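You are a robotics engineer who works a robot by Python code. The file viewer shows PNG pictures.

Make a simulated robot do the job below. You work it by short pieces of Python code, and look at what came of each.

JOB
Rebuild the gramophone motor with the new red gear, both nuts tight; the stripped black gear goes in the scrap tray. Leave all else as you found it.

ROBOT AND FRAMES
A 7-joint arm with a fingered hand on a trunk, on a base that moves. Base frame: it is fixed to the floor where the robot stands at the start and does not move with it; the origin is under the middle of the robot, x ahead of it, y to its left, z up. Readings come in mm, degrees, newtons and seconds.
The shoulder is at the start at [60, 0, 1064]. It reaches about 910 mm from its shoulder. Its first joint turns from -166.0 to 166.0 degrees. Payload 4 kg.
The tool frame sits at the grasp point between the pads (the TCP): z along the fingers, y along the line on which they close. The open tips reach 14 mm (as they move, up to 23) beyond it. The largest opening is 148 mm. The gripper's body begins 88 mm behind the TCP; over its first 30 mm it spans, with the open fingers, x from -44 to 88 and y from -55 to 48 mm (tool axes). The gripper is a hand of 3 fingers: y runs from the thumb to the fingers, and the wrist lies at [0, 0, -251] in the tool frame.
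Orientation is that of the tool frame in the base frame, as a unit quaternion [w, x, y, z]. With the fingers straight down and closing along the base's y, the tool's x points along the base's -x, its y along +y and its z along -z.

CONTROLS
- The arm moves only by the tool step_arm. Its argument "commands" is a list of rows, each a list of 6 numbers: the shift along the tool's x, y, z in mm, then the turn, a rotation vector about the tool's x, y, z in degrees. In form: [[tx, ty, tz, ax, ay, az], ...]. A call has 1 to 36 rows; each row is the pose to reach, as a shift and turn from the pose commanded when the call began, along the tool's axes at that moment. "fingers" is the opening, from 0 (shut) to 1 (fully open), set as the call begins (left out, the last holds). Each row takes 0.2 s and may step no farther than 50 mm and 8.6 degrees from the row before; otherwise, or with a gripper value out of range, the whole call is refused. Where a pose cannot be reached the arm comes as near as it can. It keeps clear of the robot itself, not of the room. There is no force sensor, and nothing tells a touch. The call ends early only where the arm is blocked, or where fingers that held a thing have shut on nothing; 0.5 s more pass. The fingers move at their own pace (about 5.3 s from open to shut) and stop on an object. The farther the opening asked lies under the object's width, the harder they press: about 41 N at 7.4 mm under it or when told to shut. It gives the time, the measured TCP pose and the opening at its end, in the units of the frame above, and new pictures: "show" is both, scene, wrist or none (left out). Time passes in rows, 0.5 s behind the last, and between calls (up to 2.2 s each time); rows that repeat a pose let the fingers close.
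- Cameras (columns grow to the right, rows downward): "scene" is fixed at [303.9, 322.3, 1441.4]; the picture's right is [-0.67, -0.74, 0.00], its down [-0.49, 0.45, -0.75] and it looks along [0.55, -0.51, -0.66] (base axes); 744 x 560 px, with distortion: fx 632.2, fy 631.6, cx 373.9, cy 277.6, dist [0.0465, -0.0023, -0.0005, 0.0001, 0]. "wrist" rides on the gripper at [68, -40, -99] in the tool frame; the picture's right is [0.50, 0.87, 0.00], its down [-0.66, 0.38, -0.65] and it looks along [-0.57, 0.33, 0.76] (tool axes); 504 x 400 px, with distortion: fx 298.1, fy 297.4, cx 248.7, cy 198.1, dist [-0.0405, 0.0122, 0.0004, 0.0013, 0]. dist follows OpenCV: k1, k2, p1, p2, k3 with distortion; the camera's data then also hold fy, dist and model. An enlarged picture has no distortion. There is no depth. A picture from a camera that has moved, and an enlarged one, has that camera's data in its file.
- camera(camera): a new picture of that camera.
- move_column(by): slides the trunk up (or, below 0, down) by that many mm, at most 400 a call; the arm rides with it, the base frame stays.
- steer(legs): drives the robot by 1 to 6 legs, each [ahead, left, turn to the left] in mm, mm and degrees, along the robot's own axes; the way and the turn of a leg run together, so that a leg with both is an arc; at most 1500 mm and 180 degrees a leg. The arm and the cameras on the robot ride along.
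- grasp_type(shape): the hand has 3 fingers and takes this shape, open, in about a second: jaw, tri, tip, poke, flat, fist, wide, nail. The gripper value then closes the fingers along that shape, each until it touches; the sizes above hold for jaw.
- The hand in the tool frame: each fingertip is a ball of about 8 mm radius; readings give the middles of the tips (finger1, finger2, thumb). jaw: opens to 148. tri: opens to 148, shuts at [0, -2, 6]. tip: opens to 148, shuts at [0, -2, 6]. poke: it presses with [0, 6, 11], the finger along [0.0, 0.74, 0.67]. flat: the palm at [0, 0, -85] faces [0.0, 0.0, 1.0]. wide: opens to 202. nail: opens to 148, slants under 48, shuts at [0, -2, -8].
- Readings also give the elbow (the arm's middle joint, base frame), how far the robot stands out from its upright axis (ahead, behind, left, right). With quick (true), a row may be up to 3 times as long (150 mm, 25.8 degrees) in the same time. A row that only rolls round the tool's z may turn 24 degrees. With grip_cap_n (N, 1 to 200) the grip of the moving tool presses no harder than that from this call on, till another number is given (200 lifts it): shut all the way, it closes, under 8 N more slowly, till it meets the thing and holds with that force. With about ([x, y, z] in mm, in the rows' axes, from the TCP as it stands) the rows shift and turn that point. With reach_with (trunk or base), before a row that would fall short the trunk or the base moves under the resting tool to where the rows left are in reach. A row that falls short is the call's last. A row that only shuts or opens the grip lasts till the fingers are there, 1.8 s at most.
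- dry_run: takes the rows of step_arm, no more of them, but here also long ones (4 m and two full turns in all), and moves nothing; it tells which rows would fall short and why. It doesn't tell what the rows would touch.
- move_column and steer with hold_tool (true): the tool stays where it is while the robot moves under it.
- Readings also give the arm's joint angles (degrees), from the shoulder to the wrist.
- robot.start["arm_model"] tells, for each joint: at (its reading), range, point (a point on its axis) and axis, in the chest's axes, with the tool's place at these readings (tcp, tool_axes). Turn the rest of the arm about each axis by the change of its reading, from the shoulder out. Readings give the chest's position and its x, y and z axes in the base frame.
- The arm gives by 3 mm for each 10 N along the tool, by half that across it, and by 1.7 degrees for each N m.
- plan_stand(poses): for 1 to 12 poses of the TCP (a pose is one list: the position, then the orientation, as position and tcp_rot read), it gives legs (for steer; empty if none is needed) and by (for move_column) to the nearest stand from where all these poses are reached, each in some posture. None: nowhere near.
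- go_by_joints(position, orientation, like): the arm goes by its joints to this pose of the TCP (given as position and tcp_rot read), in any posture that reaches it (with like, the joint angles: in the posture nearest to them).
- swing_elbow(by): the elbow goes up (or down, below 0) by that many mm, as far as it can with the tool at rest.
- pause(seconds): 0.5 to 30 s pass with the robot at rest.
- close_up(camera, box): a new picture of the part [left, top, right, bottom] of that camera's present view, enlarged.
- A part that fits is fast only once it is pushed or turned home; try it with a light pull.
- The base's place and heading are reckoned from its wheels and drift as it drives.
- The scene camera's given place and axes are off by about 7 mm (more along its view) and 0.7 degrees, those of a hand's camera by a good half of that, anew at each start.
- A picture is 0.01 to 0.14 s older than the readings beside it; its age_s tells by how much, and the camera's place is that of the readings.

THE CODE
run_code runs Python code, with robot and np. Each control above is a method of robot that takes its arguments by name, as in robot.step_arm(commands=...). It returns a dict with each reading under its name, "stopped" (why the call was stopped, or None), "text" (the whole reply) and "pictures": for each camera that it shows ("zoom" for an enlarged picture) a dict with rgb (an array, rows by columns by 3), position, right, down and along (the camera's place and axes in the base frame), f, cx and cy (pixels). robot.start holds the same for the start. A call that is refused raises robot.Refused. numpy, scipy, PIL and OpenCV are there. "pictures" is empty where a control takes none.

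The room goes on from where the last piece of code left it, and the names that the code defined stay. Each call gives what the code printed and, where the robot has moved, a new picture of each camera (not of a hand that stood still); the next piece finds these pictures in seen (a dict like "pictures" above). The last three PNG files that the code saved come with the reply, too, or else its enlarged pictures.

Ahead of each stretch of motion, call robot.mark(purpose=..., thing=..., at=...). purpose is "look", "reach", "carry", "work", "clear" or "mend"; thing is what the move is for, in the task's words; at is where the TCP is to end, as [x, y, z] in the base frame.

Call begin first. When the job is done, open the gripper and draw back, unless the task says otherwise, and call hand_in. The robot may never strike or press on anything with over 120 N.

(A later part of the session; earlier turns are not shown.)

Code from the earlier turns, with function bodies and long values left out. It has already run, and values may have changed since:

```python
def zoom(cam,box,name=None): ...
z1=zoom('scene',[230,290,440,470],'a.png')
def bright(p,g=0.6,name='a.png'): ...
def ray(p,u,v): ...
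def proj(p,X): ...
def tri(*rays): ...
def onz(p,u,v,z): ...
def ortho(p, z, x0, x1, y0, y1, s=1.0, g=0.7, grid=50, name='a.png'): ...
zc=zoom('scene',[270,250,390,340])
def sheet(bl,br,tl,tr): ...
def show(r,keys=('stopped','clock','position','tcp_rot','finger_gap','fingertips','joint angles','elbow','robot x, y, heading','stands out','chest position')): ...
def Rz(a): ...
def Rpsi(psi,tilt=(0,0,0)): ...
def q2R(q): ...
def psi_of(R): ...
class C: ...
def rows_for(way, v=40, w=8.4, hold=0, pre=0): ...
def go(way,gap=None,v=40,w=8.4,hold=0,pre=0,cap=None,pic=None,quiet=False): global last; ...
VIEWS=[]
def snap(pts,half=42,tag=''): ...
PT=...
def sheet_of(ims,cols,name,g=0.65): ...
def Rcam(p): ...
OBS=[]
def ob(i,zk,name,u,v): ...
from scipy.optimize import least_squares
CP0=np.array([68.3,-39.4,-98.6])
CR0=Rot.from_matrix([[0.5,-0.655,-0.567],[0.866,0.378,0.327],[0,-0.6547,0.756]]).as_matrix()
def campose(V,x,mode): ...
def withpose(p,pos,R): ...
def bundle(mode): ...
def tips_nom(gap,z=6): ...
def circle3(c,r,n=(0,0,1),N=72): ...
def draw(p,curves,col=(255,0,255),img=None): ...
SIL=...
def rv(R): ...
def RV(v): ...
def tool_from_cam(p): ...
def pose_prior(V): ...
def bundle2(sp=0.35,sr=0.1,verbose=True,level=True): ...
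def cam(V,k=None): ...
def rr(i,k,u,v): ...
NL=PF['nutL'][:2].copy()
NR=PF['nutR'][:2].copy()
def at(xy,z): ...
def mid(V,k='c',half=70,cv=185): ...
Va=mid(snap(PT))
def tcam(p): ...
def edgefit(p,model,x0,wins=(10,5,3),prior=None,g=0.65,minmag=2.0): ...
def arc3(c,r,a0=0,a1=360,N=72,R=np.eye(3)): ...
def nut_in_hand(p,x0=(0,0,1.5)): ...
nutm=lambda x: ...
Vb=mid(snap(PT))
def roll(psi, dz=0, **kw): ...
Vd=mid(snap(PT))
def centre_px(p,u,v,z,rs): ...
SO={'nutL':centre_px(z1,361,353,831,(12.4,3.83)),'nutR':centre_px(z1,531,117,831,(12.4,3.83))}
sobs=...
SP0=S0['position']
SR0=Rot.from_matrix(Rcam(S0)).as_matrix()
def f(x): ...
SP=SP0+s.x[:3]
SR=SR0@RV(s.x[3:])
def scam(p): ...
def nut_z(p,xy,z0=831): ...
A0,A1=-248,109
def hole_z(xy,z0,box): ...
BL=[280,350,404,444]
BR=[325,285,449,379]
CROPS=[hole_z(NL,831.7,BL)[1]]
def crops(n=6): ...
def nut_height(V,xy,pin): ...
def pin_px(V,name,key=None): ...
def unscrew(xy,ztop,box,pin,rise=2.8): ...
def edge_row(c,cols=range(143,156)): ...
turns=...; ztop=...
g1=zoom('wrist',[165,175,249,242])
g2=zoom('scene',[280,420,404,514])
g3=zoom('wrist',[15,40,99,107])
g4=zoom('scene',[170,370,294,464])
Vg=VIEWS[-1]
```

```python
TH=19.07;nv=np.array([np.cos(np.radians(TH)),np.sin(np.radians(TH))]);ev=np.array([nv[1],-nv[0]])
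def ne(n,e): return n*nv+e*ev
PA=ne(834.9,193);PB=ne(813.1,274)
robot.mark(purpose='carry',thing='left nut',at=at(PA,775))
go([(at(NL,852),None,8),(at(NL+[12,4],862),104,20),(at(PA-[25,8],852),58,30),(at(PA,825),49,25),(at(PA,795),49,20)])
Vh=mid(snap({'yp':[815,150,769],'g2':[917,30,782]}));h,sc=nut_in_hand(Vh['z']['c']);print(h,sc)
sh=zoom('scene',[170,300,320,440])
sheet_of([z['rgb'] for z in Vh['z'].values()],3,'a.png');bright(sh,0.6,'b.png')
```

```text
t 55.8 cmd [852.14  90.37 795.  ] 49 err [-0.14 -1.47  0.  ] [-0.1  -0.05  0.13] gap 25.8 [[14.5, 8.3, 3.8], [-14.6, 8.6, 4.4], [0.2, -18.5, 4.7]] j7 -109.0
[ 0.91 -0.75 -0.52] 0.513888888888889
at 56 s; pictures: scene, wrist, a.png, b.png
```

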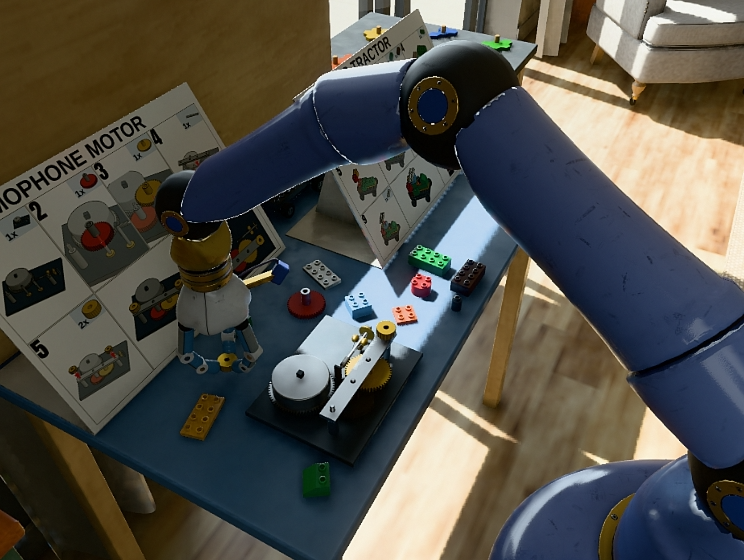

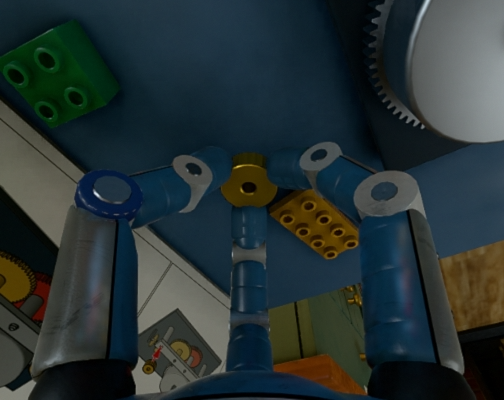

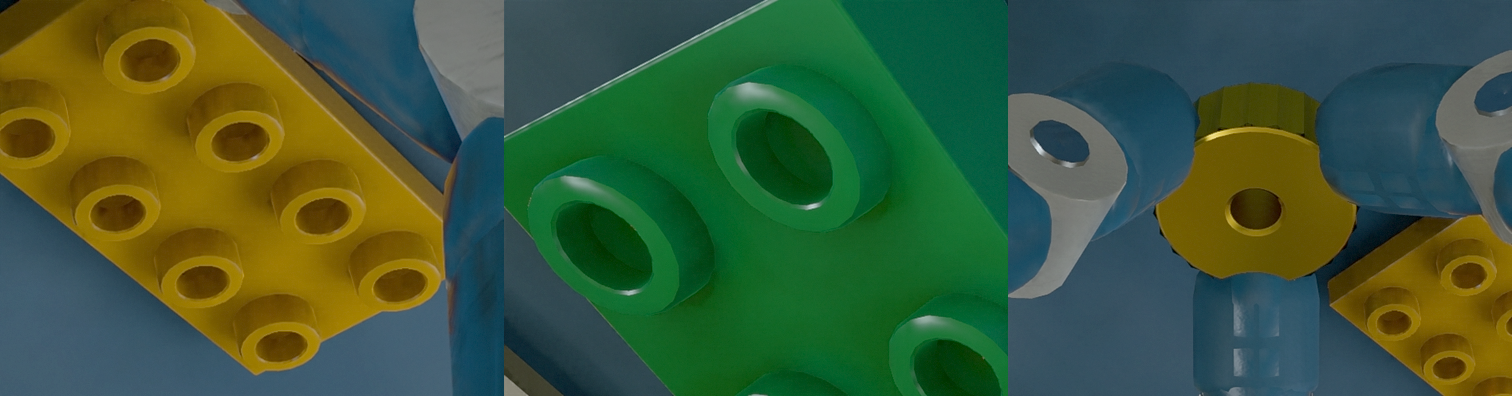

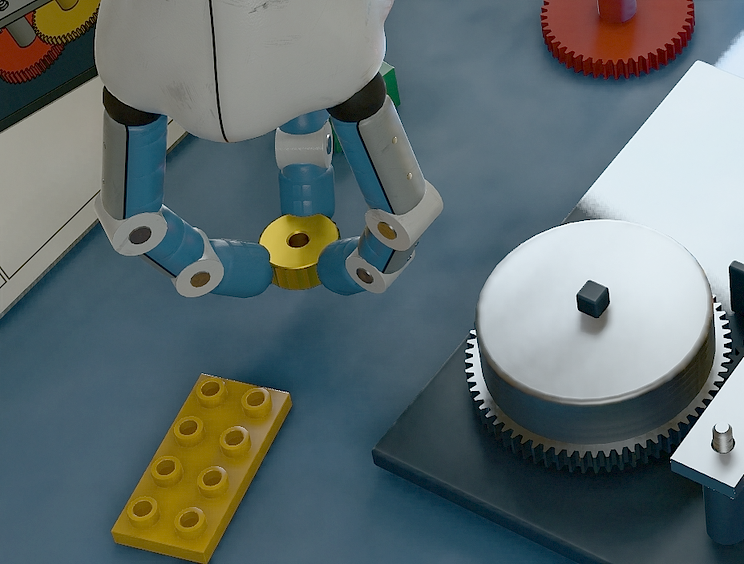

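```python
P,R=pose_prior(Vh)
print('nut in scene',proj(scam(sh),P+R@np.array([0.3,0,0.3])))
sobs.append((sh,(298.5,240),P+R@np.array([0.3,0,0.3])))
def calib_scene():
    global SP,SR
    def f(x):
        out=[]
        for p,uv,X in sobs: out+=list((proj(withpose(p,SP0+x[:3],SR0@RV(x[3:])),X)[0]-uv)/p['f']*780/0.4)
        return out+list(x[:3]/7)+list(x[3:]/0.6)
    s=least_squares(f,np.zeros(6));print(s.x,s.fun[:-6]*0.4);SP=SP0+s.x[:3];SR=SR0@RV(s.x[3:])
calib_scene()
q=cam(Vh,'yp')
a=tri(ray(q,150,60),ray(scam(g4),1020-744,176));b=tri(ray(q,400,285),ray(scam(g4),921-744,355));c=tri(ray(q,282,347),ray(scam(g4),850-744,338))
print(a,b,c,np.linalg.norm(a[0]-b[0]))
print('top corner',tri(ray(cam(Vh,'c'),1330-1008,303),ray(scam(g4),940-744,138)))
X=tri(ray(cam(Vh,'c'),1330-1008,303),ray(scam(g4),940-744,138))[0]
def onvert(r,xy):
    o,d=r;t=((np.array(xy[:2])-o[:2])@d[:2])/(d[:2]@d[:2]);return o+t*d
print('bottom',onvert(ray(cam(Vh,'c'),1328-1008,279),X))
X=onz(scam(g4),944-744,403,X[2]);print('bottom',onvert(ray(scam(g4),947-744,421),X))
print('green stud',tri(ray(cam(Va,'c'),144,272),ray(scam(g2),254,282)))
print('green2 stud',tri(ray(cam(Vh,'g2'),784-504,155),ray(scam(z1),84,80)))
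print('red top',tri(rr(1,'red',775,585.5),ray(scam(zc),219,257)))
print('plate rear-left',tri(ray(cam(Vg,g3),712-504,208),ray(scam(g4),1195-744,252)))
# finger joints: disc centres lie ~9.5 mm to the side of the thumb's plane (tool x=0)
def thumb_pt(p,u,v,x=9.0):
    o,d=ray(tcam(p),u,v);return o+d*(x-o[0])/d[0]
print('squeezed',thumb_pt(Vh['full'],190,168),thumb_pt(Vh['full'],111,188,10))
print('gap48',thumb_pt(VIEWS[4]['full'],163,157),thumb_pt(VIEWS[4]['full'],79,185,10))
print('gap37',thumb_pt(Va['full'],175,160),thumb_pt(Va['full'],93,186,10))
```

```text
nut in scene [[298.67 242.88]]
[ 7.24 -5.11 -4.4  -0.43 -0.08  0.14] [ 0.11  0.04  0.12  0.59 -0.3  -0.37  0.08 -0.36 -0.02  0.12]
(array([824.09, 127.4 , 769.98]), [0.06, 0.06]) (array([798.84, 167.05, 769.47]), [0.11, 0.11]) (array([812.08, 175.7 , 769.64]), [0.38, 0.38]) 47.01516653084264
top corner (array([847.76, 133.55, 765.83]), [0.32, 0.32])
bottom [847.58 133.57 759.35]
bottom [788.29 169.41 759.67]
green stud (array([647.56,  92.54, 783.02]), [0.11, 0.11])
green2 stud (array([913.38,  23.4 , 786.28]), [0.18, 0.18])
red top (array([892.05, -72.33, 787.73]), [0.82, 0.82])
plate rear-left (array([777.69, 112.03, 774.69]), [0.72, 0.72])
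squeezed [  9.   -29.46 -15.47] [ 10.   -49.03 -40.21]
gap48 [  9.   -39.44 -15.98] [ 10.   -56.14 -43.41]
gap37 [  9.   -35.3  -14.72] [ 10.   -53.17 -41.94]
at 56 s; pictures: none, as the robot has not moved
```

```python
ZT=760.0
go([(at(PA,780),None,10),(at(PA,774.8),None,3)])
Vi=mid(snap({'yp':[815,150,769]}));print(nut_in_hand(Vi['z']['c'],(0,0,0.5)))
robot.mark(purpose='clear',thing='left nut',at=at(PA,800))
go([(at(PA,800),None,13)],gap=38,pre=1)
Vj=snap({'nut':at(PA,774)});
def nut_world(V,key,X0,free_z=False):
    q=cam(V,key);best=None
    m=(lambda x:nutm(x)) if free_z else (lambda x:nutm([x[0],x[1],X0[2]]))
    for dx in(-1.5,0,1.5):
        for dy in(-1.5,0,1.5):
            x,sc=edgefit(q,m,(np.array(X0)+[dx,dy,0])[:3 if free_z else 2])
            if best is None or sc>best[1]: best=(x,sc)
    return best[0],best[1],draw(q,m(best[0]))
x,sc,im=nut_world(Vj,'nut',at(PA,774));print(x,sc,nut_world(Vj,'nut',at(PA,774),True)[:2])
robot.mark(purpose='reach',thing='right nut',at=at(NR,832))
go([(at(PA+[-8,-10],845),-5,20),(at(PA*0.5+NR*0.5,875),-125),(at(NR,862),A0)])
Vk=snap({k:PT[k] for k in('nutR','pinY','pinB')})
x2,sc,im2=nut_world(Vk,'nutR',PT['nutR']);print(x2,sc,nut_world(Vk,'nutR',PT['nutR'],True)[:2],pose_prior(Vk)[0]-Vk['p'])
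sheet_of([Vi['z']['c']['rgb'],im,im2],3,'a.png')
```

```text
t 57.0 cmd [852.14  90.37 774.8 ] 49 err [ 0.76 -0.97  1.3 ] [-0.1  -0.05  0.13] gap 26.0 [[14.5, 8.3, 3.8], [-14.6, 8.6, 4.4], [0.2, -18.5, 4.7]] j7 -108.5
(array([ 0.54, -0.47, -0.3 ]), 0.6180555555555556)
t 58.8 cmd [852.14  90.37 800.  ] 49 err [-0.24 -1.47  0.6 ] [-0.06 -0.15  0.13] gap 36.6 [[22.4, 14.1, 5.9], [-22.9, 13.8, 6.2], [0.1, -27.5, 5.9]] j7 -108.9
[852.09  91.45] 0.3125 (array([852.49,  90.45, 776.04]), 0.7638888888888888)
Traceback (most recent call last):
  File "code30", line 17, in <module>
    go([(at(PA+[-8,-10],845),-5,20),(at(PA*0.5+NR*0.5,875),-125),(at(NR,862),A0)])
    ~~^^^^^^^^^^^^^^^^^^^^^^^^^^^^^^^^^^^^^^^^^^^^^^^^^^^^^^^^^^^^^^^^^^^^^^^^^^^^
  File "code9", line 28, in go
    assert len(rows)<=36,len(rows)
           ^^^^^^^^^^^^^
AssertionError: 37
at 59 s; pictures: scene, wrist, 133_zoom.png, 134_zoom.png, 137_zoom.png
```

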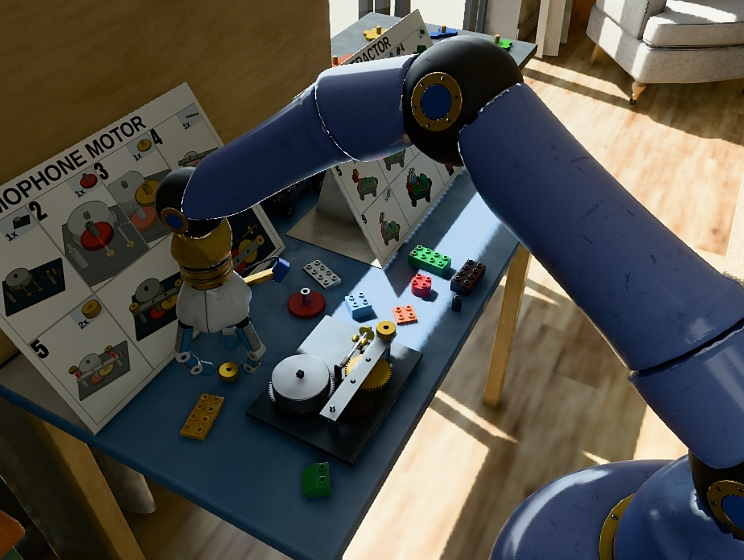

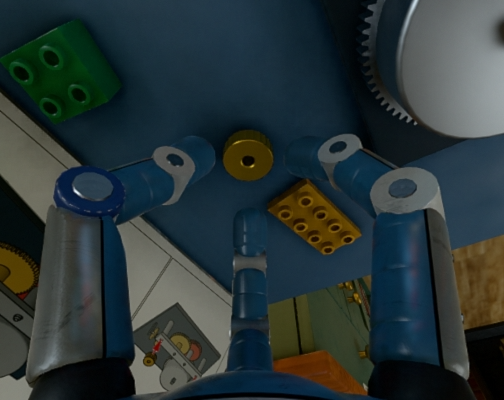

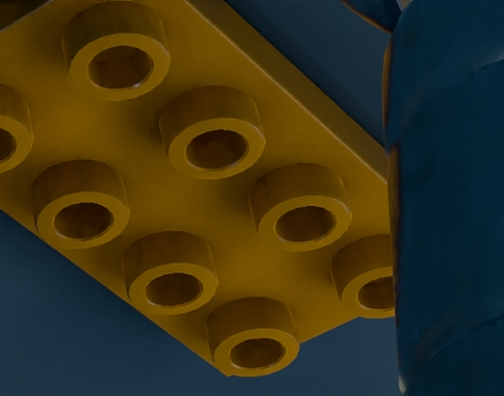

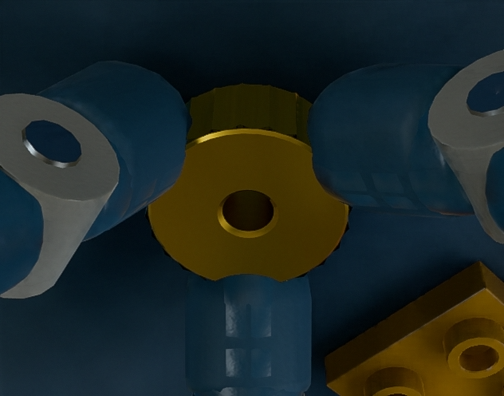

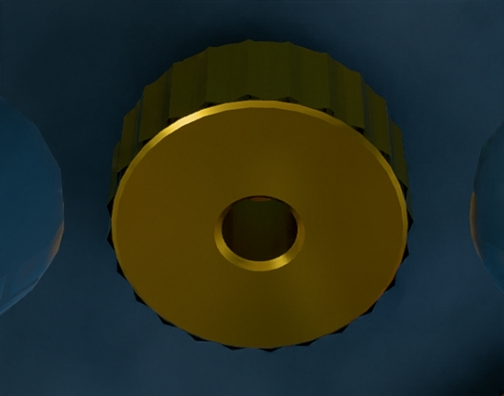

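```python
ZT=761.6;NA=np.array([852.4,90.5])
A0,A1=-264,93
robot.mark(purpose='reach',thing='right nut',at=at(NR,832))
go([(at(PA+[-8,-10],845),7,20),(at(PA*0.5+NR*0.5,875),-110)])
Vk0=snap({k:PT[k] for k in('nutR','pinY','pinB','red')})
go([(at(NR,862),A0)])
Vk=snap({k:PT[k] for k in('nutR','pinY','pinB')})
x2,sc,im2=nut_world(Vk,'nutR',PT['nutR']);print(x2,sc,nut_world(Vk,'nutR',PT['nutR'],True)[:2],pose_prior(Vk)[0]-Vk['p'])
print(list(Vk0['z']),list(Vk['z']))
sheet_of([Vk0['full']['rgb']]+[z['rgb'] for z in Vk0['z'].values()]+[im2],3,'a.png')
sheet_of([z['rgb'] for z in Vk['z'].values()],3,'b.png')
```

```text
t 63.0 cmd [789.16   4.21 875.  ] -110 err [-0.56 -0.21  1.1 ] [-0.07  0.09 -0.11] gap 36.6 [[22.4, 14.1, 5.9], [-22.9, 13.8, 6.2], [0.1, -27.5, 5.9]] j7 20.8
t 67.2 cmd [726.18 -81.95 862.  ] -264 err [ 0.62 -0.95  0.6 ] [-0.15 -0.17 -0.25] gap 36.6 [[22.4, 14.1, 5.9], [-22.9, 13.8, 6.2], [0.1, -27.5, 5.9]] j7 138.3
[726.15 -81.52] 0.16666666666666666 (array([726.38, -85.39, 834.82]), 0.16666666666666666) [ 0.01 -0.69  0.09]
['nutR', 'pinY', 'pinB', 'red'] ['nutR', 'pinY', 'pinB']
at 67 s; pictures: scene, wrist, a.png, b.png
```

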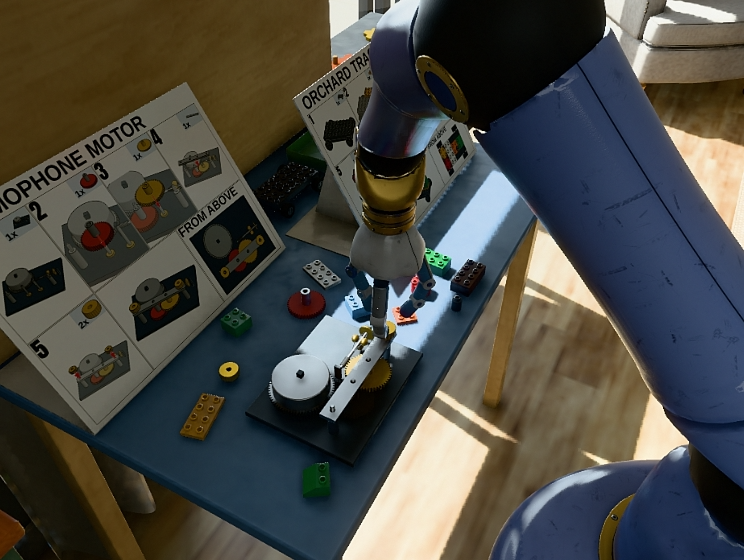

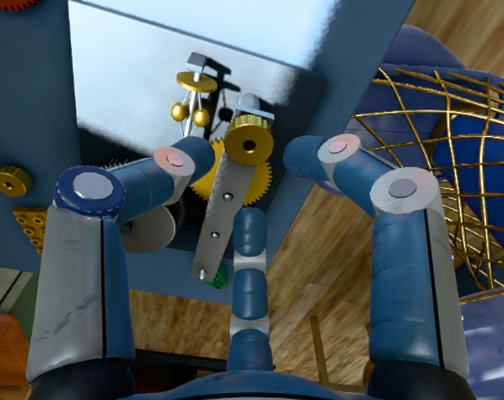

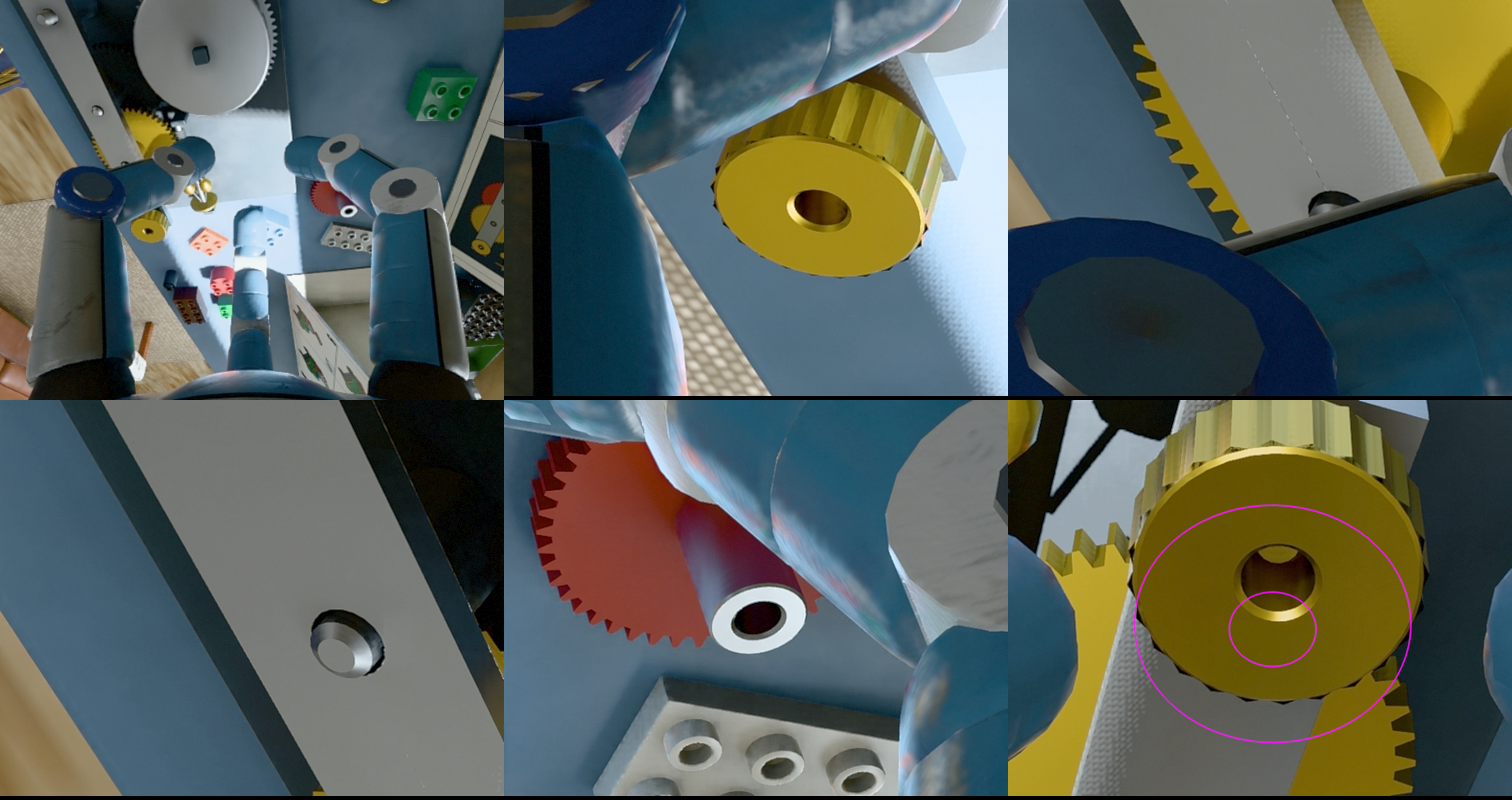

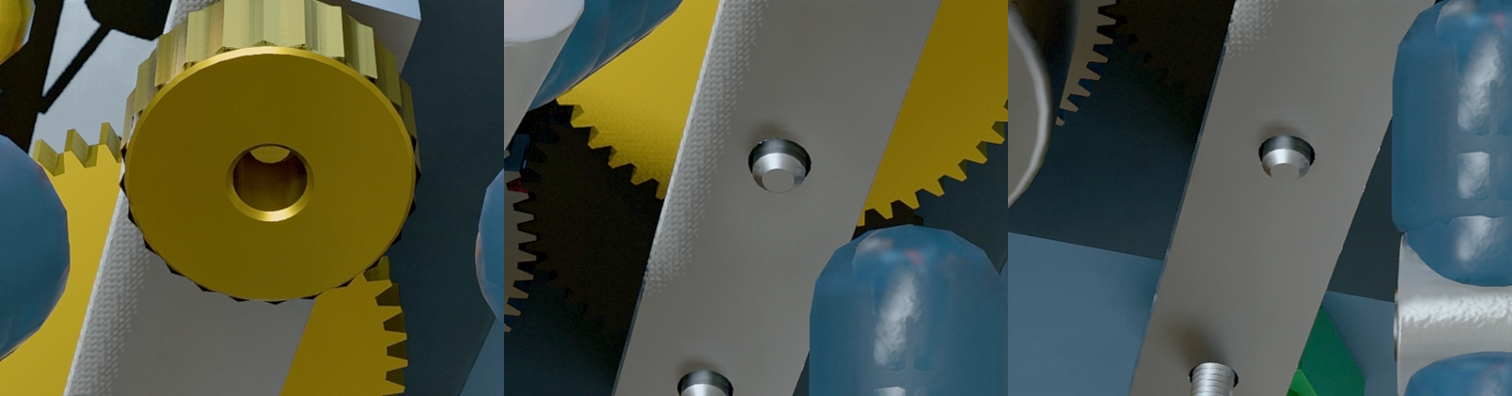

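```python
def idx(V): return [i for i,W in enumerate(VIEWS) if W is V][0]
def obs(V,zk,name,u,v): OBS.append((idx(V),V['z'][zk],name,u,v))
obs(Vk,'nutR','nutR',270,182.5);obs(Vk,'pinY','pinY',778-504,180.5);obs(Vk,'pinB','pinB',1284.5-1008,171)
obs(Vk0,'nutR','nutR',819.5-504,211);obs(Vk0,'pinB','pinB',336,656.5-400);obs(Vk0,'red','red',759.5-504,620.5-400)
for V in(Va,Vb):
    h,_=nut_in_hand(V['z']['c']);obs(V,'c','nutL',*proj(tcam(V['z']['c']),h)[0])
obs(Va,'pinB','pinB',236,242);obs(Vb,'pinB','pinB',744-504,227.5)
XC2,PF2=bundle2()
print(np.linalg.norm(PF2['nutL']-PF2['nutR']),np.linalg.norm(PF2['pinB']-PF2['pinY']),np.linalg.norm((PF2['pinB']-PF2['nutL'])[:2]),np.linalg.norm((PF2['pinY']-PF2['nutR'])[:2]))
sb=zoom('scene',[230,290,440,470])
sheet_of([sb['rgb'],(sb['rgb']//2+z1['rgb']//2)],2,'b.png')
```

```text
rms px 0.37145994795052756 cost 84.57893066203012 cam [ 5.54 -2.71 -6.6   0.19 -0.23 -0.14 -0.04] [0.3  0.3  0.43 0.09 0.09 0.1  0.1 ]
   nutL [681.78  46.98 830.32] [0.16 0.15 0.4 ]
   nutR [727.58 -84.53 830.16] [0.27 0.28 0.43]
   pinB [698.12   0.02 818.4 ] [0.17 0.16 0.42]
   pinY [711.27 -37.54 818.42] [0.21 0.21 0.43]
   red [889.11 -71.4  791.87] [0.84 0.91 1.14]
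  view 0 [-0.26 -0.06 -0.63] [-0.02  0.1  -0.09]
  view 1 [-0.07 -0.7  -1.37] [-0.26  0.02 -0.26]
  view 2 [-0.22 -0.09 -0.44] [ 0.11 -0.03  0.02]
  view 3 [-0.66  0.02 -0.29] [-0.05  0.16  0.01]
  view 4 [-0.36 -1.06 -0.16] [-0.11  0.12 -0.09]
  view 5 [-0.12 -0.69 -0.95] [-0.01  0.17  0.09]
  view 6 [ 0.61 -0.68 -0.63] [-0.09  0.2   0.15]
  view 17 [-0.6   0.29  0.26] [ 0.01  0.1  -0.19]
  view 18 [-0.39 -0.32  0.73] [-0.02 -0.08 -0.17]
139.25894441959352 39.79721907100096 49.71805673884682 49.74366204927809
at 67 s; pictures: b.png
```

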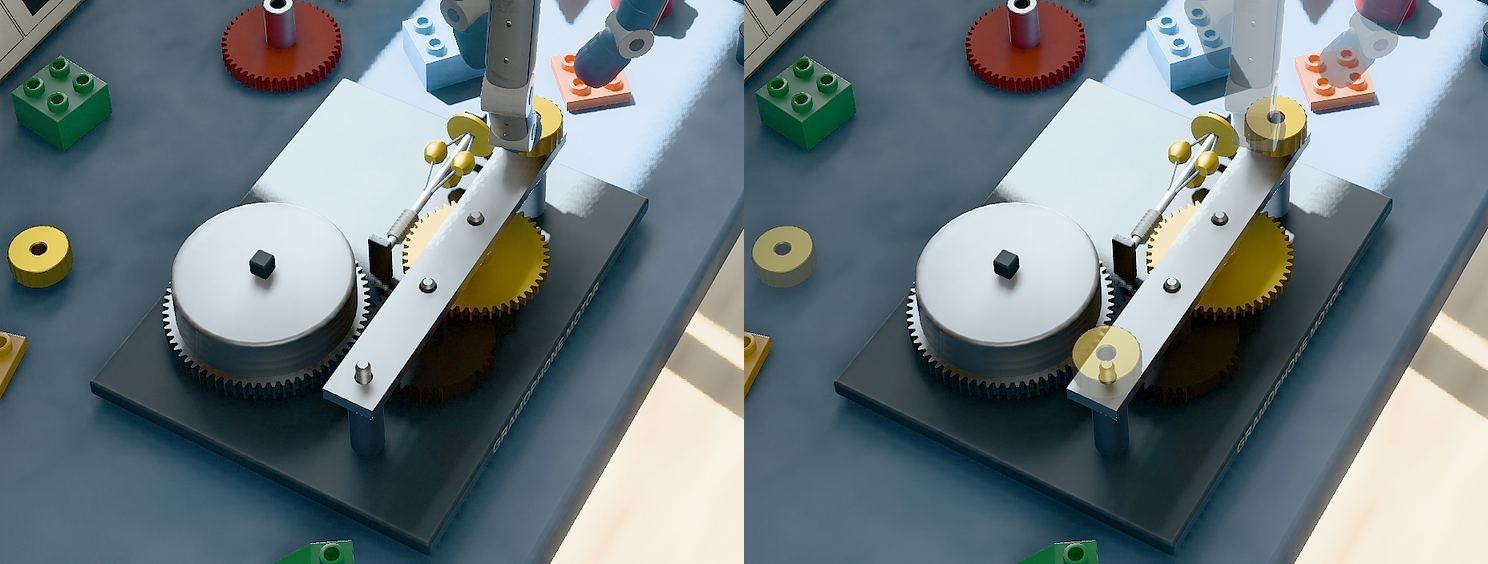

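```python
def bundle3(sp=0.35,sr=0.1,verbose=True,dist=None,views=False):
    names=sorted({o[2] for o in OBS});vs=sorted({o[0] for o in OBS});n3=3*len(names);K=8
    pri={i:pose_prior(VIEWS[i]) for i in vs}
    x0=np.concatenate([np.zeros(K)]+[np.array(PT[n],float) for n in names]+[np.zeros(6*len(vs))])
    def f(x):
        out=[];cp=CP0+x[:3];cr=CR0@RV(x[3:6]);P={n:x[K+3*j:K+3+3*j] for j,n in enumerate(names)}
        cams={}
        for j,i in enumerate(vs):
            d=x[K+n3+6*j:][:6];R=RV(d[3:])@pri[i][1];cams[i]=(pri[i][0]+d[:3]+R@cp,R@cr)
        for i,p,n,u,v in OBS:
            q=withpose(p,*cams[i]);out+=list((proj(q,P[n])[0]-[u,v])/1.0)
        for p,k,pts in SIL:
            q=withpose(p,cp,cr);t=tips_nom(47.9+2*x[7],5.8)[k]
            for u,v in pts:
                o,d=ray(q,u%504,v);out.append((np.linalg.norm(np.cross(t-o,d))-8.4-x[6])/0.8)
        out+=list(x[:3]/8)+list(x[3:6]/0.35)+[x[6]/0.5,x[7]/1.5]+list((x[K:K+n3]-x0[K:K+n3])/30)
        out+=list((x[K+n3:].reshape(-1,6)/[sp,sp,sp,sr,sr,sr]).ravel())
        out+=[(P['nutL'][2]-P['nutR'][2])/0.2,(P['pinB'][2]-P['pinY'][2])/0.1]
        if dist: out.append((np.linalg.norm(P['nutL']-P['nutR'])-dist)/0.05)
        return np.array(out)
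    s=least_squares(f,x0);cov=np.sqrt(np.diag(np.linalg.inv(s.jac.T@s.jac)))
    P={n:s.x[K+3*j:K+3+3*j] for j,n in enumerate(names)}
    for j,i in enumerate(vs):
        d=s.x[K+n3+6*j:][:6];VIEWS[i]['fit']=(pri[i][0]+d[:3],RV(d[3:])@pri[i][1])
    if verbose:
        print('rms px',np.sqrt(np.mean(s.fun[:2*len(OBS)]**2)),'cost',2*s.cost,'cam',s.x[:K],cov[:K])
        for j,n in enumerate(names): print('  ',n,P[n],cov[K+3*j:K+3+3*j])
        if views:
            for i in vs: V=VIEWS[i];print('  view',i,V['fit'][0]-V['p'],rv(V['fit'][1]@V['R'].T))
        print(np.linalg.norm(P['nutL']-P['nutR']),np.linalg.norm(P['pinB']-P['pinY']))
    return s.x[:6],P
XC,PF=bundle3();XC,PF=bundle3(dist=140,views=True)
CP=CP0+XC[:3];CR=CR0@RV(XC[3:6]);PT.update(PF)
for V,k in((VIEWS[4],'nutL'),(Va,'nutL'),(Vk,'nutR')):
    q=cam(V,k);m=lambda x:[arc3([x[0],x[1],PT[k][2]],x[2]),arc3([x[0],x[1],PT[k][2]],x[3])]
    print(edgefit(q,m,[*PT[k][:2],12.5,3.9],(5,3)))
```

```text
rms px 0.340609597743567 cost 31.39883296933075 cam [ 6.59 -3.62 -6.94 -0.02 -0.15 -0.12  0.5   1.2 ] [0.35 0.37 0.65 0.1  0.1  0.11 0.27 0.34]
   nutL [681.91  47.07 830.16] [0.17 0.16 0.63]
   nutR [728.02 -85.19 830.11] [0.3  0.31 0.64]
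   pinB [698.36  -0.16 818.22] [0.18 0.17 0.64]
   pinY [711.56 -37.88 818.24] [0.22 0.22 0.64]
   red [890.35 -71.62 792.21] [0.86 0.94 1.23]
140.0753436020512 39.96092394778274
rms px 0.3360634420002774 cost 31.459238477134797 cam [ 6.54 -3.58 -6.88 -0.01 -0.15 -0.12  0.5   1.18] [0.28 0.34 0.61 0.09 0.1  0.11 0.27 0.34]
   nutL [681.91  47.06 830.16] [0.16 0.15 0.63]
   nutR [728.   -85.13 830.11] [0.28 0.18 0.64]
   pinB [698.35  -0.14 818.23] [0.18 0.16 0.64]
   pinY [711.55 -37.85 818.25] [0.22 0.19 0.64]
   red [890.26 -71.58 792.22] [0.77 0.93 1.23]
  view 0 [-0.27 -0.02 -0.41] [-0.04  0.07 -0.08]
  view 1 [-0.02 -0.72 -1.35] [-0.26  0.01 -0.25]
  view 2 [-0.17 -0.25 -0.51] [ 0.13 -0.01  0.  ]
  view 3 [-0.78 -0.04 -0.26] [-0.04  0.18  0.02]
  view 4 [-0.48 -0.87 -0.07] [-0.1   0.13 -0.09]
  view 5 [-0.35 -0.45 -0.96] [-0.02  0.17  0.08]
  view 6 [ 0.39 -0.43 -0.65] [-0.09  0.21  0.13]
  view 17 [-0.06 -0.07  0.23] [-0.    0.06 -0.11]
  view 18 [-0.33 -0.44  0.49] [-0.08 -0.1  -0.2 ]
140.0020046126769 39.94544951368031
(array([681.89,  47.11,  12.58,   3.96]), 0.9027777777777778)
(array([681.91,  47.08,  12.56,   3.96]), 0.9444444444444444)
(array([727.98, -84.99,  12.73,   3.9 ]), 0.5972222222222222)
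at 67 s; pictures: none, as the robot has not moved
```

```python
nutm=lambda x:[arc3(x[:3],12.57),arc3(x[:3],3.96)]
NL=PF['nutL'][:2].copy();NR=PF['nutR'][:2].copy()
a=tri(rr(0,'nutL',393,228),rr(1,'nutL',822,95),rr(2,'nutL',1179,89));b=tri(rr(1,'nutL',879,212),rr(2,'nutL',1352,78),rr(3,'nutL',176,445),rr(4,'nutL',591,588));print(a,b)
print(tri(rr(2,'nutL',1349,60),rr(3,'nutL',177,426),rr(4,'nutL',594,563)))
ZB=(a[0][2]+b[0][2])/2
print([nut_in_hand(V['z']['c']) for V in(Vb,Vd,Vg,Vh)])
xa,sc,_=nut_world(Vj,'nut',at(PA,776),True);print('nut A',xa,sc)
P,R=pose_prior(Vh)
sobs=[(z1,SO['nutL'][0],PT['nutL']),(z1,SO['nutR'][0],PT['nutR']),(z1,(428.5,282.5),PT['pinB']),(z1,(475.5,215.5),PT['pinY']),(sh,(298.5,240),P+R@np.array([0,0,1.0])),(zc,(219,257),PT['red'])]
calib_scene()
TH=np.degrees(np.arctan2(*(NR-NL)[::-1]))+90;print(TH,ZB)
nv=np.array([np.cos(np.radians(TH)),np.sin(np.radians(TH))]);ev=np.array([nv[1],-nv[0]])
go([(at(NR,845),None,20),(at(NR,832),None,7)])
Vl=mid(snap({'pinY':PT['pinY']}));print(nut_in_hand(Vl['z']['c']))
```

```text
(array([667.6 ,  54.89, 815.69]), [0.08, 0.23, 0.18]) (array([688.32,  61.95, 815.16]), [0.02, 0.05, 0.07, 0.04])
(array([688.43,  62.07, 809.37]), [0.05, 0.02, 0.05])
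[(array([ 0.02, -0.14,  1.2 ]), 0.7291666666666666), (array([ 0.51, -0.18,  0.37]), 0.6180555555555556), (array([ 0.8 ,  0.08, -0.24]), 0.7916666666666666), (array([ 0.82, -0.73, -0.41]), 0.5555555555555556)]
nut A [852.55  90.5  775.53] 0.75
[ 6.33  2.4   0.09 -0.26  0.26 -0.35] [-0.2   0.17  0.47  0.28 -0.37 -0.34  0.09 -0.34  0.18  0.2  -0.16  0.05]
19.21984790102735 815.4251024429707
t 68.0 cmd [728.   -85.13 832.  ] -264 err [-0.   -0.27  0.5 ] [-0.08 -0.09 -0.16] gap 36.6 [[22.4, 14.1, 5.9], [-22.9, 13.8, 6.2], [0.1, -27.5, 5.9]] j7 135.5
(array([-0.01, -0.96,  1.62]), 0.638888888888889)
at 68 s; pictures: scene, wrist, 154_zoom.png, 155_zoom.png
```

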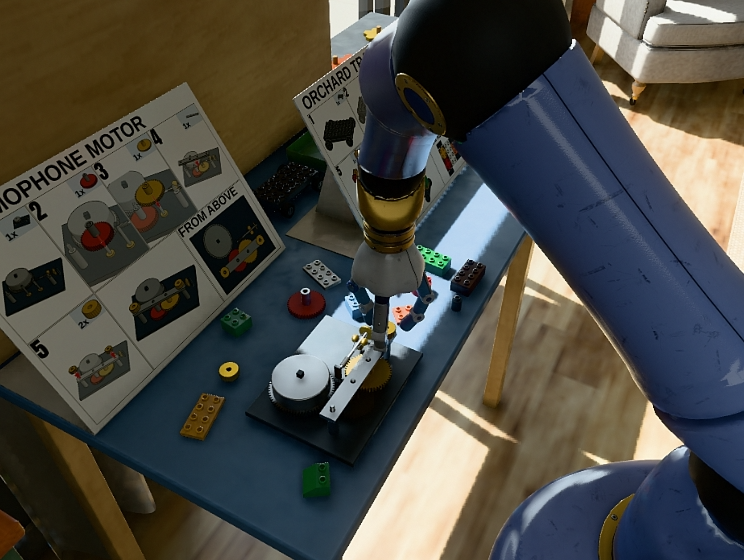

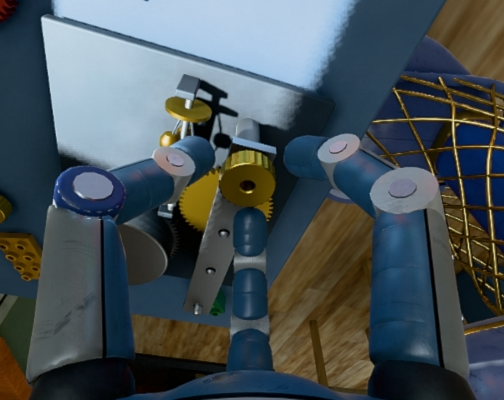

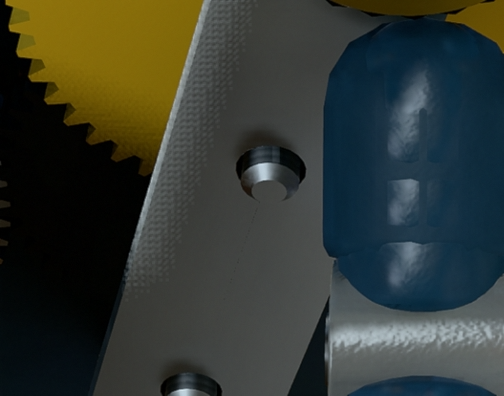

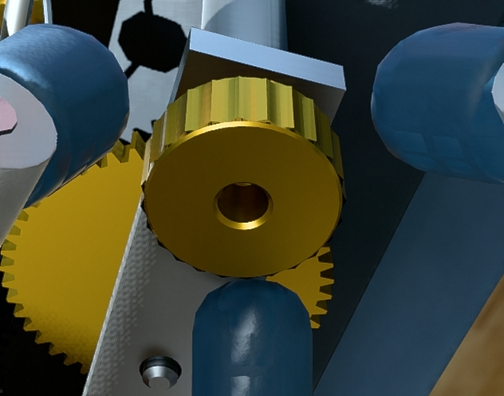

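```python
NRg=NR+[0.4,0.0]
robot.mark(purpose='work',thing='right nut',at=at(NR,836))
CROPS=[]
go([(at(NRg,831.5),None),(at(NRg,832.5),A1)],gap=14,w=23.9,pre=1)
b,c=hole_z(NR,831,BR);CROPS.append(c);print(b,nut_in_hand(mid(snap({}))['z']['c']))
def unscrew(xy,ztop,box,rise):
    go([(at(xy,ztop+1.2),A0)],gap=35,w=23.9,pre=1,quiet=True)
    go([(at(xy,ztop+1.2+rise),A1)],gap=21,w=23.9,pre=1)
    b,c=hole_z(xy,ztop+1,box);CROPS.append(c);print(b,nut_in_hand(mid(snap({}))['z']['c']))
unscrew(NRg,831.1,BR,1.2)
unscrew(NRg,832.1,BR,3.0)
crops();print([round(edge_row(c)/3.0,2) for c in CROPS])
```

```text
t 73.1 cmd [728.4  -85.13 832.5 ] 93 err [-1.    0.23 -0.9 ] [-0.33  0.15 -0.08] gap 25.7 [[14.9, 7.6, 4.2], [-14.9, 9.2, 4.4], [-0.7, -18.2, 4.1]] j7 -153.8
(831.43, 0.33) (array([ 0.29, -0.44,  0.52]), 0.6666666666666666)
t 81.8 cmd [728.4  -85.13 833.5 ] 93 err [ 0.3  -1.07  0.1 ] [-0.25  0.07  0.16] gap 24.8 [[14.9, 8.9, 5.5], [-14.4, 8.4, 4.6], [0.5, -17.2, 4.0]] j7 -154.2
(832.12, 0.59) (array([0.36, 0.32, 0.77]), 0.6805555555555556)
t 90.4 cmd [728.4  -85.13 836.3 ] 93 err [-0.3   1.53 -1.1 ] [-0.09  0.24  0.4 ] gap 25.1 [[15.0, 9.6, 5.7], [-14.9, 8.2, 5.1], [-0.3, -16.7, 4.2]] j7 -155.2
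(833.18, 0.61) (array([0.48, 0.21, 1.56]), 0.6458333333333334)
[np.float64(32.99), np.float64(34.62), np.float64(33.63)]
at 90 s; pictures: scene, wrist, a.png
```

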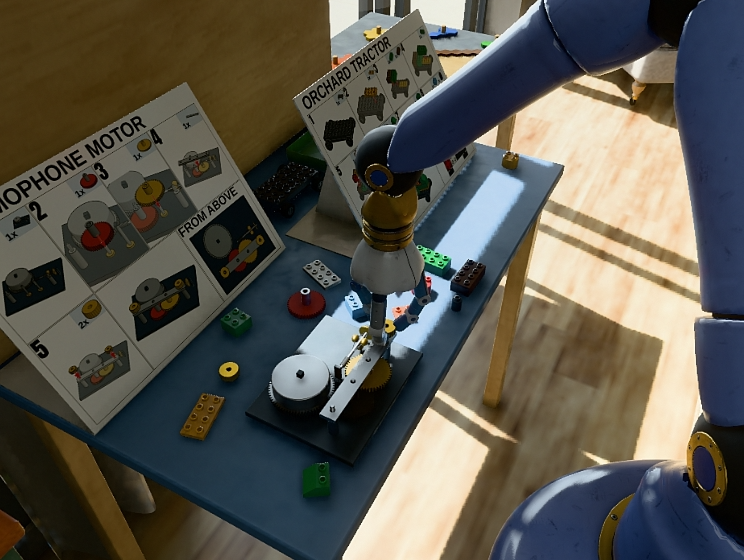

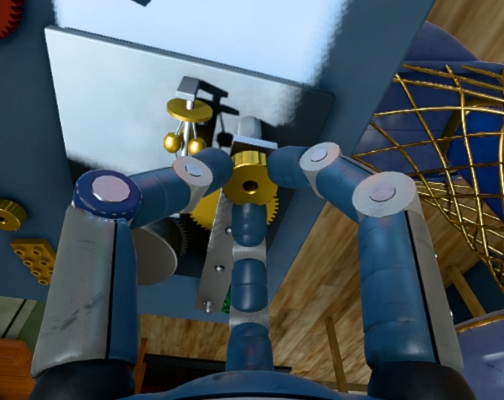

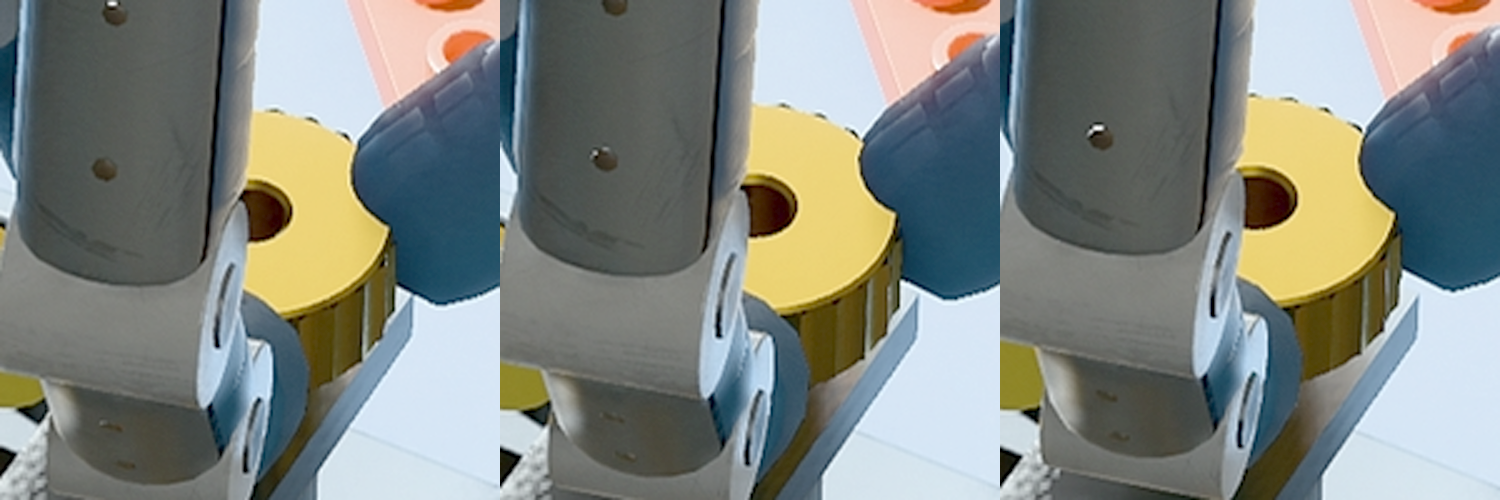

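```python
ztop=833.1;turns=2.97
for i in range(3):
    unscrew(NRg,ztop,BR,3.0);ztop+=1;turns+=357/360
    b,_=hole_z(NR,ztop+1,BR);print('turns',round(turns,2),'top',b,'threaded would be',ztop)
    if abs(b[0]-ztop)>0.5: break
crops(3)
```

```text
t 98.8 cmd [728.4  -85.13 837.3 ] 93 err [ 0.2   1.13 -1.2 ] [-0.08 -0.08 -0.  ] gap 23.1 [[16.1, 9.1, 4.9], [-14.9, 8.9, 5.8], [0.3, -17.9, 5.3]] j7 -154.7
(834.16, 0.56) (array([0.47, 0.81, 2.22]), 0.6944444444444444)
turns 3.96 top (834.5, 0.43) threaded would be 834.1
t 107.7 cmd [728.4  -85.13 838.3 ] 93 err [0.2  1.33 0.9 ] [-0.08  0.08  0.16] gap 27.1 [[14.9, 8.8, 4.4], [-15.5, 7.8, 4.3], [-0.2, -17.3, 2.1]] j7 -155.8
(838.6, 0.53) (array([0.09, 0.88, 0.61]), 0.6597222222222222)
turns 4.95 top (838.86, 0.53) threaded would be 835.1
at 108 s; pictures: scene, wrist, a.png
```

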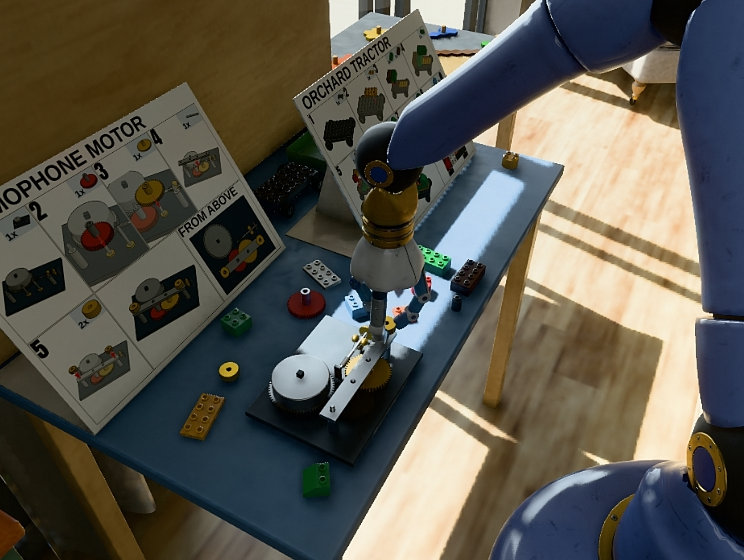

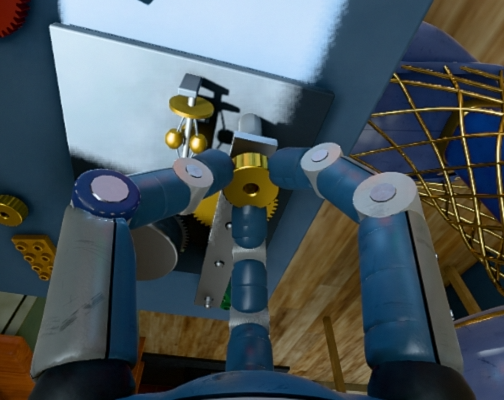

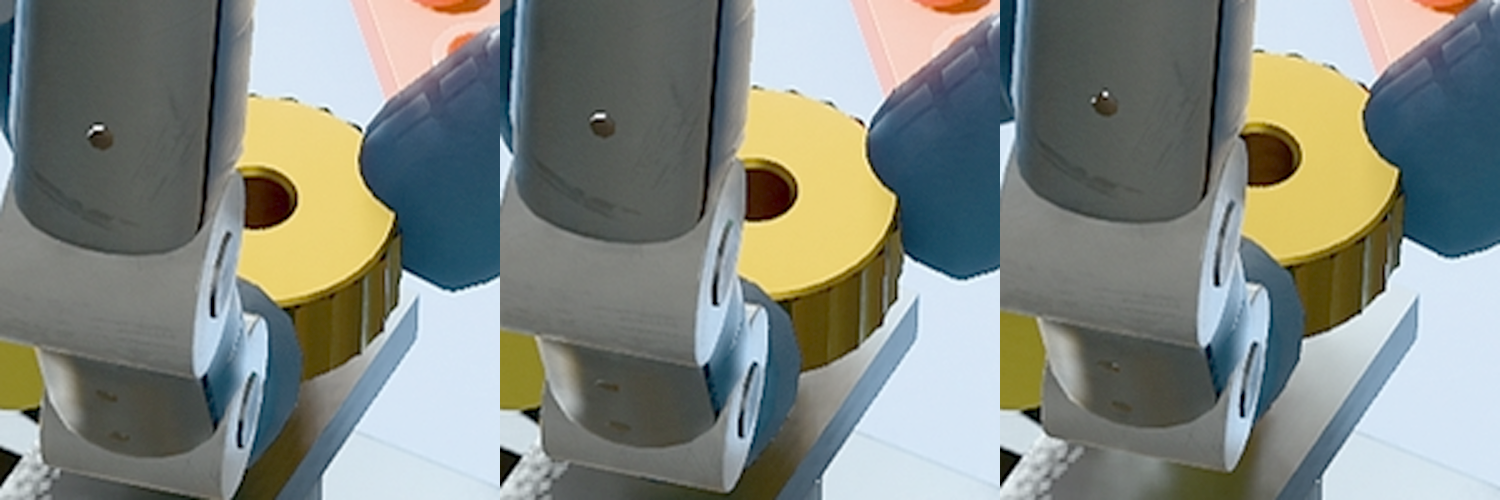

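```python
ZT=760.5
PB=np.array([860.,7.5])
robot.mark(purpose='carry',thing='right nut',at=at(PB,776))
go([(at(NRg,852),None,8),(at(NRg+[12,8],860),90,20),(at(PB-[20,12],848),73,35),(at(PB,820),70,25),(at(PB,783),70,19),(at(PB,775.8),70,3.7)])
robot.mark(purpose='clear',thing='right nut',at=at(PB,802))
go([(at(PB,802),None,13.5)],gap=37,pre=1)
Vm=snap({'nut':at(PB,775.5)});xb,sc,im=nut_world(Vm,'nut',at(PB,775.5),True);print(xb,sc)
BC=(NL+NR)/2;PSB=90+TH
# bridge 22 wide: thumb behind, two fingers in front; the bar's middle lies 6.3 mm to the thumb's side
BG=BC-6.4*nv
robot.mark(purpose='reach',thing='bridge',at=at(BG,818))
go([(at(PB-[12,3],845),76,22),(at(BG+[25,5],862),104,35),(at(BG,848),PSB,15)],gap=46)
Vn=mid(snap({'sL':at(NL,824),'sR':at(NR,824),'pinY':PT['pinY'],'pinB':PT['pinB']}),half=100,cv=160)
sheet_of([im]+[z['rgb'] for z in Vn['z'].values()],3,'a.png');print(list(Vn['z']))
```

```text
t 110.5 cmd [860.    7.5 775.8] 70 err [1.3 1.  0.7] [ 0.09  0.07 -0.11] gap 26.8 [[14.9, 8.8, 4.4], [-15.5, 7.8, 4.3], [-0.2, -17.3, 2.1]] j7 -131.7
t 112.2 cmd [860.    7.5 802. ] 70 err [ 1.7 -1.7  0.9] [ 0.07 -0.09 -0.11] gap 37.3 [[22.1, 13.2, 6.3], [-23.5, 13.3, 6.6], [0.3, -26.2, 5.1]] j7 -132.4
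[860.4    7.26 774.84] 0.7430555555555556
t 114.5 cmd [698.91 -21.14 848.  ] 109.2 err [0.29 0.94 1.3 ] [ 0.25 -0.04 -0.1 ] gap 47.5 [[26.5, 15.4, 6.1], [-26.4, 16.2, 6.1], [0.4, -30.7, 5.3]] j7 -159.5
['sL', 'sR', 'pinY', 'pinB', 'c']
at 114 s; pictures: scene, wrist, a.png
```

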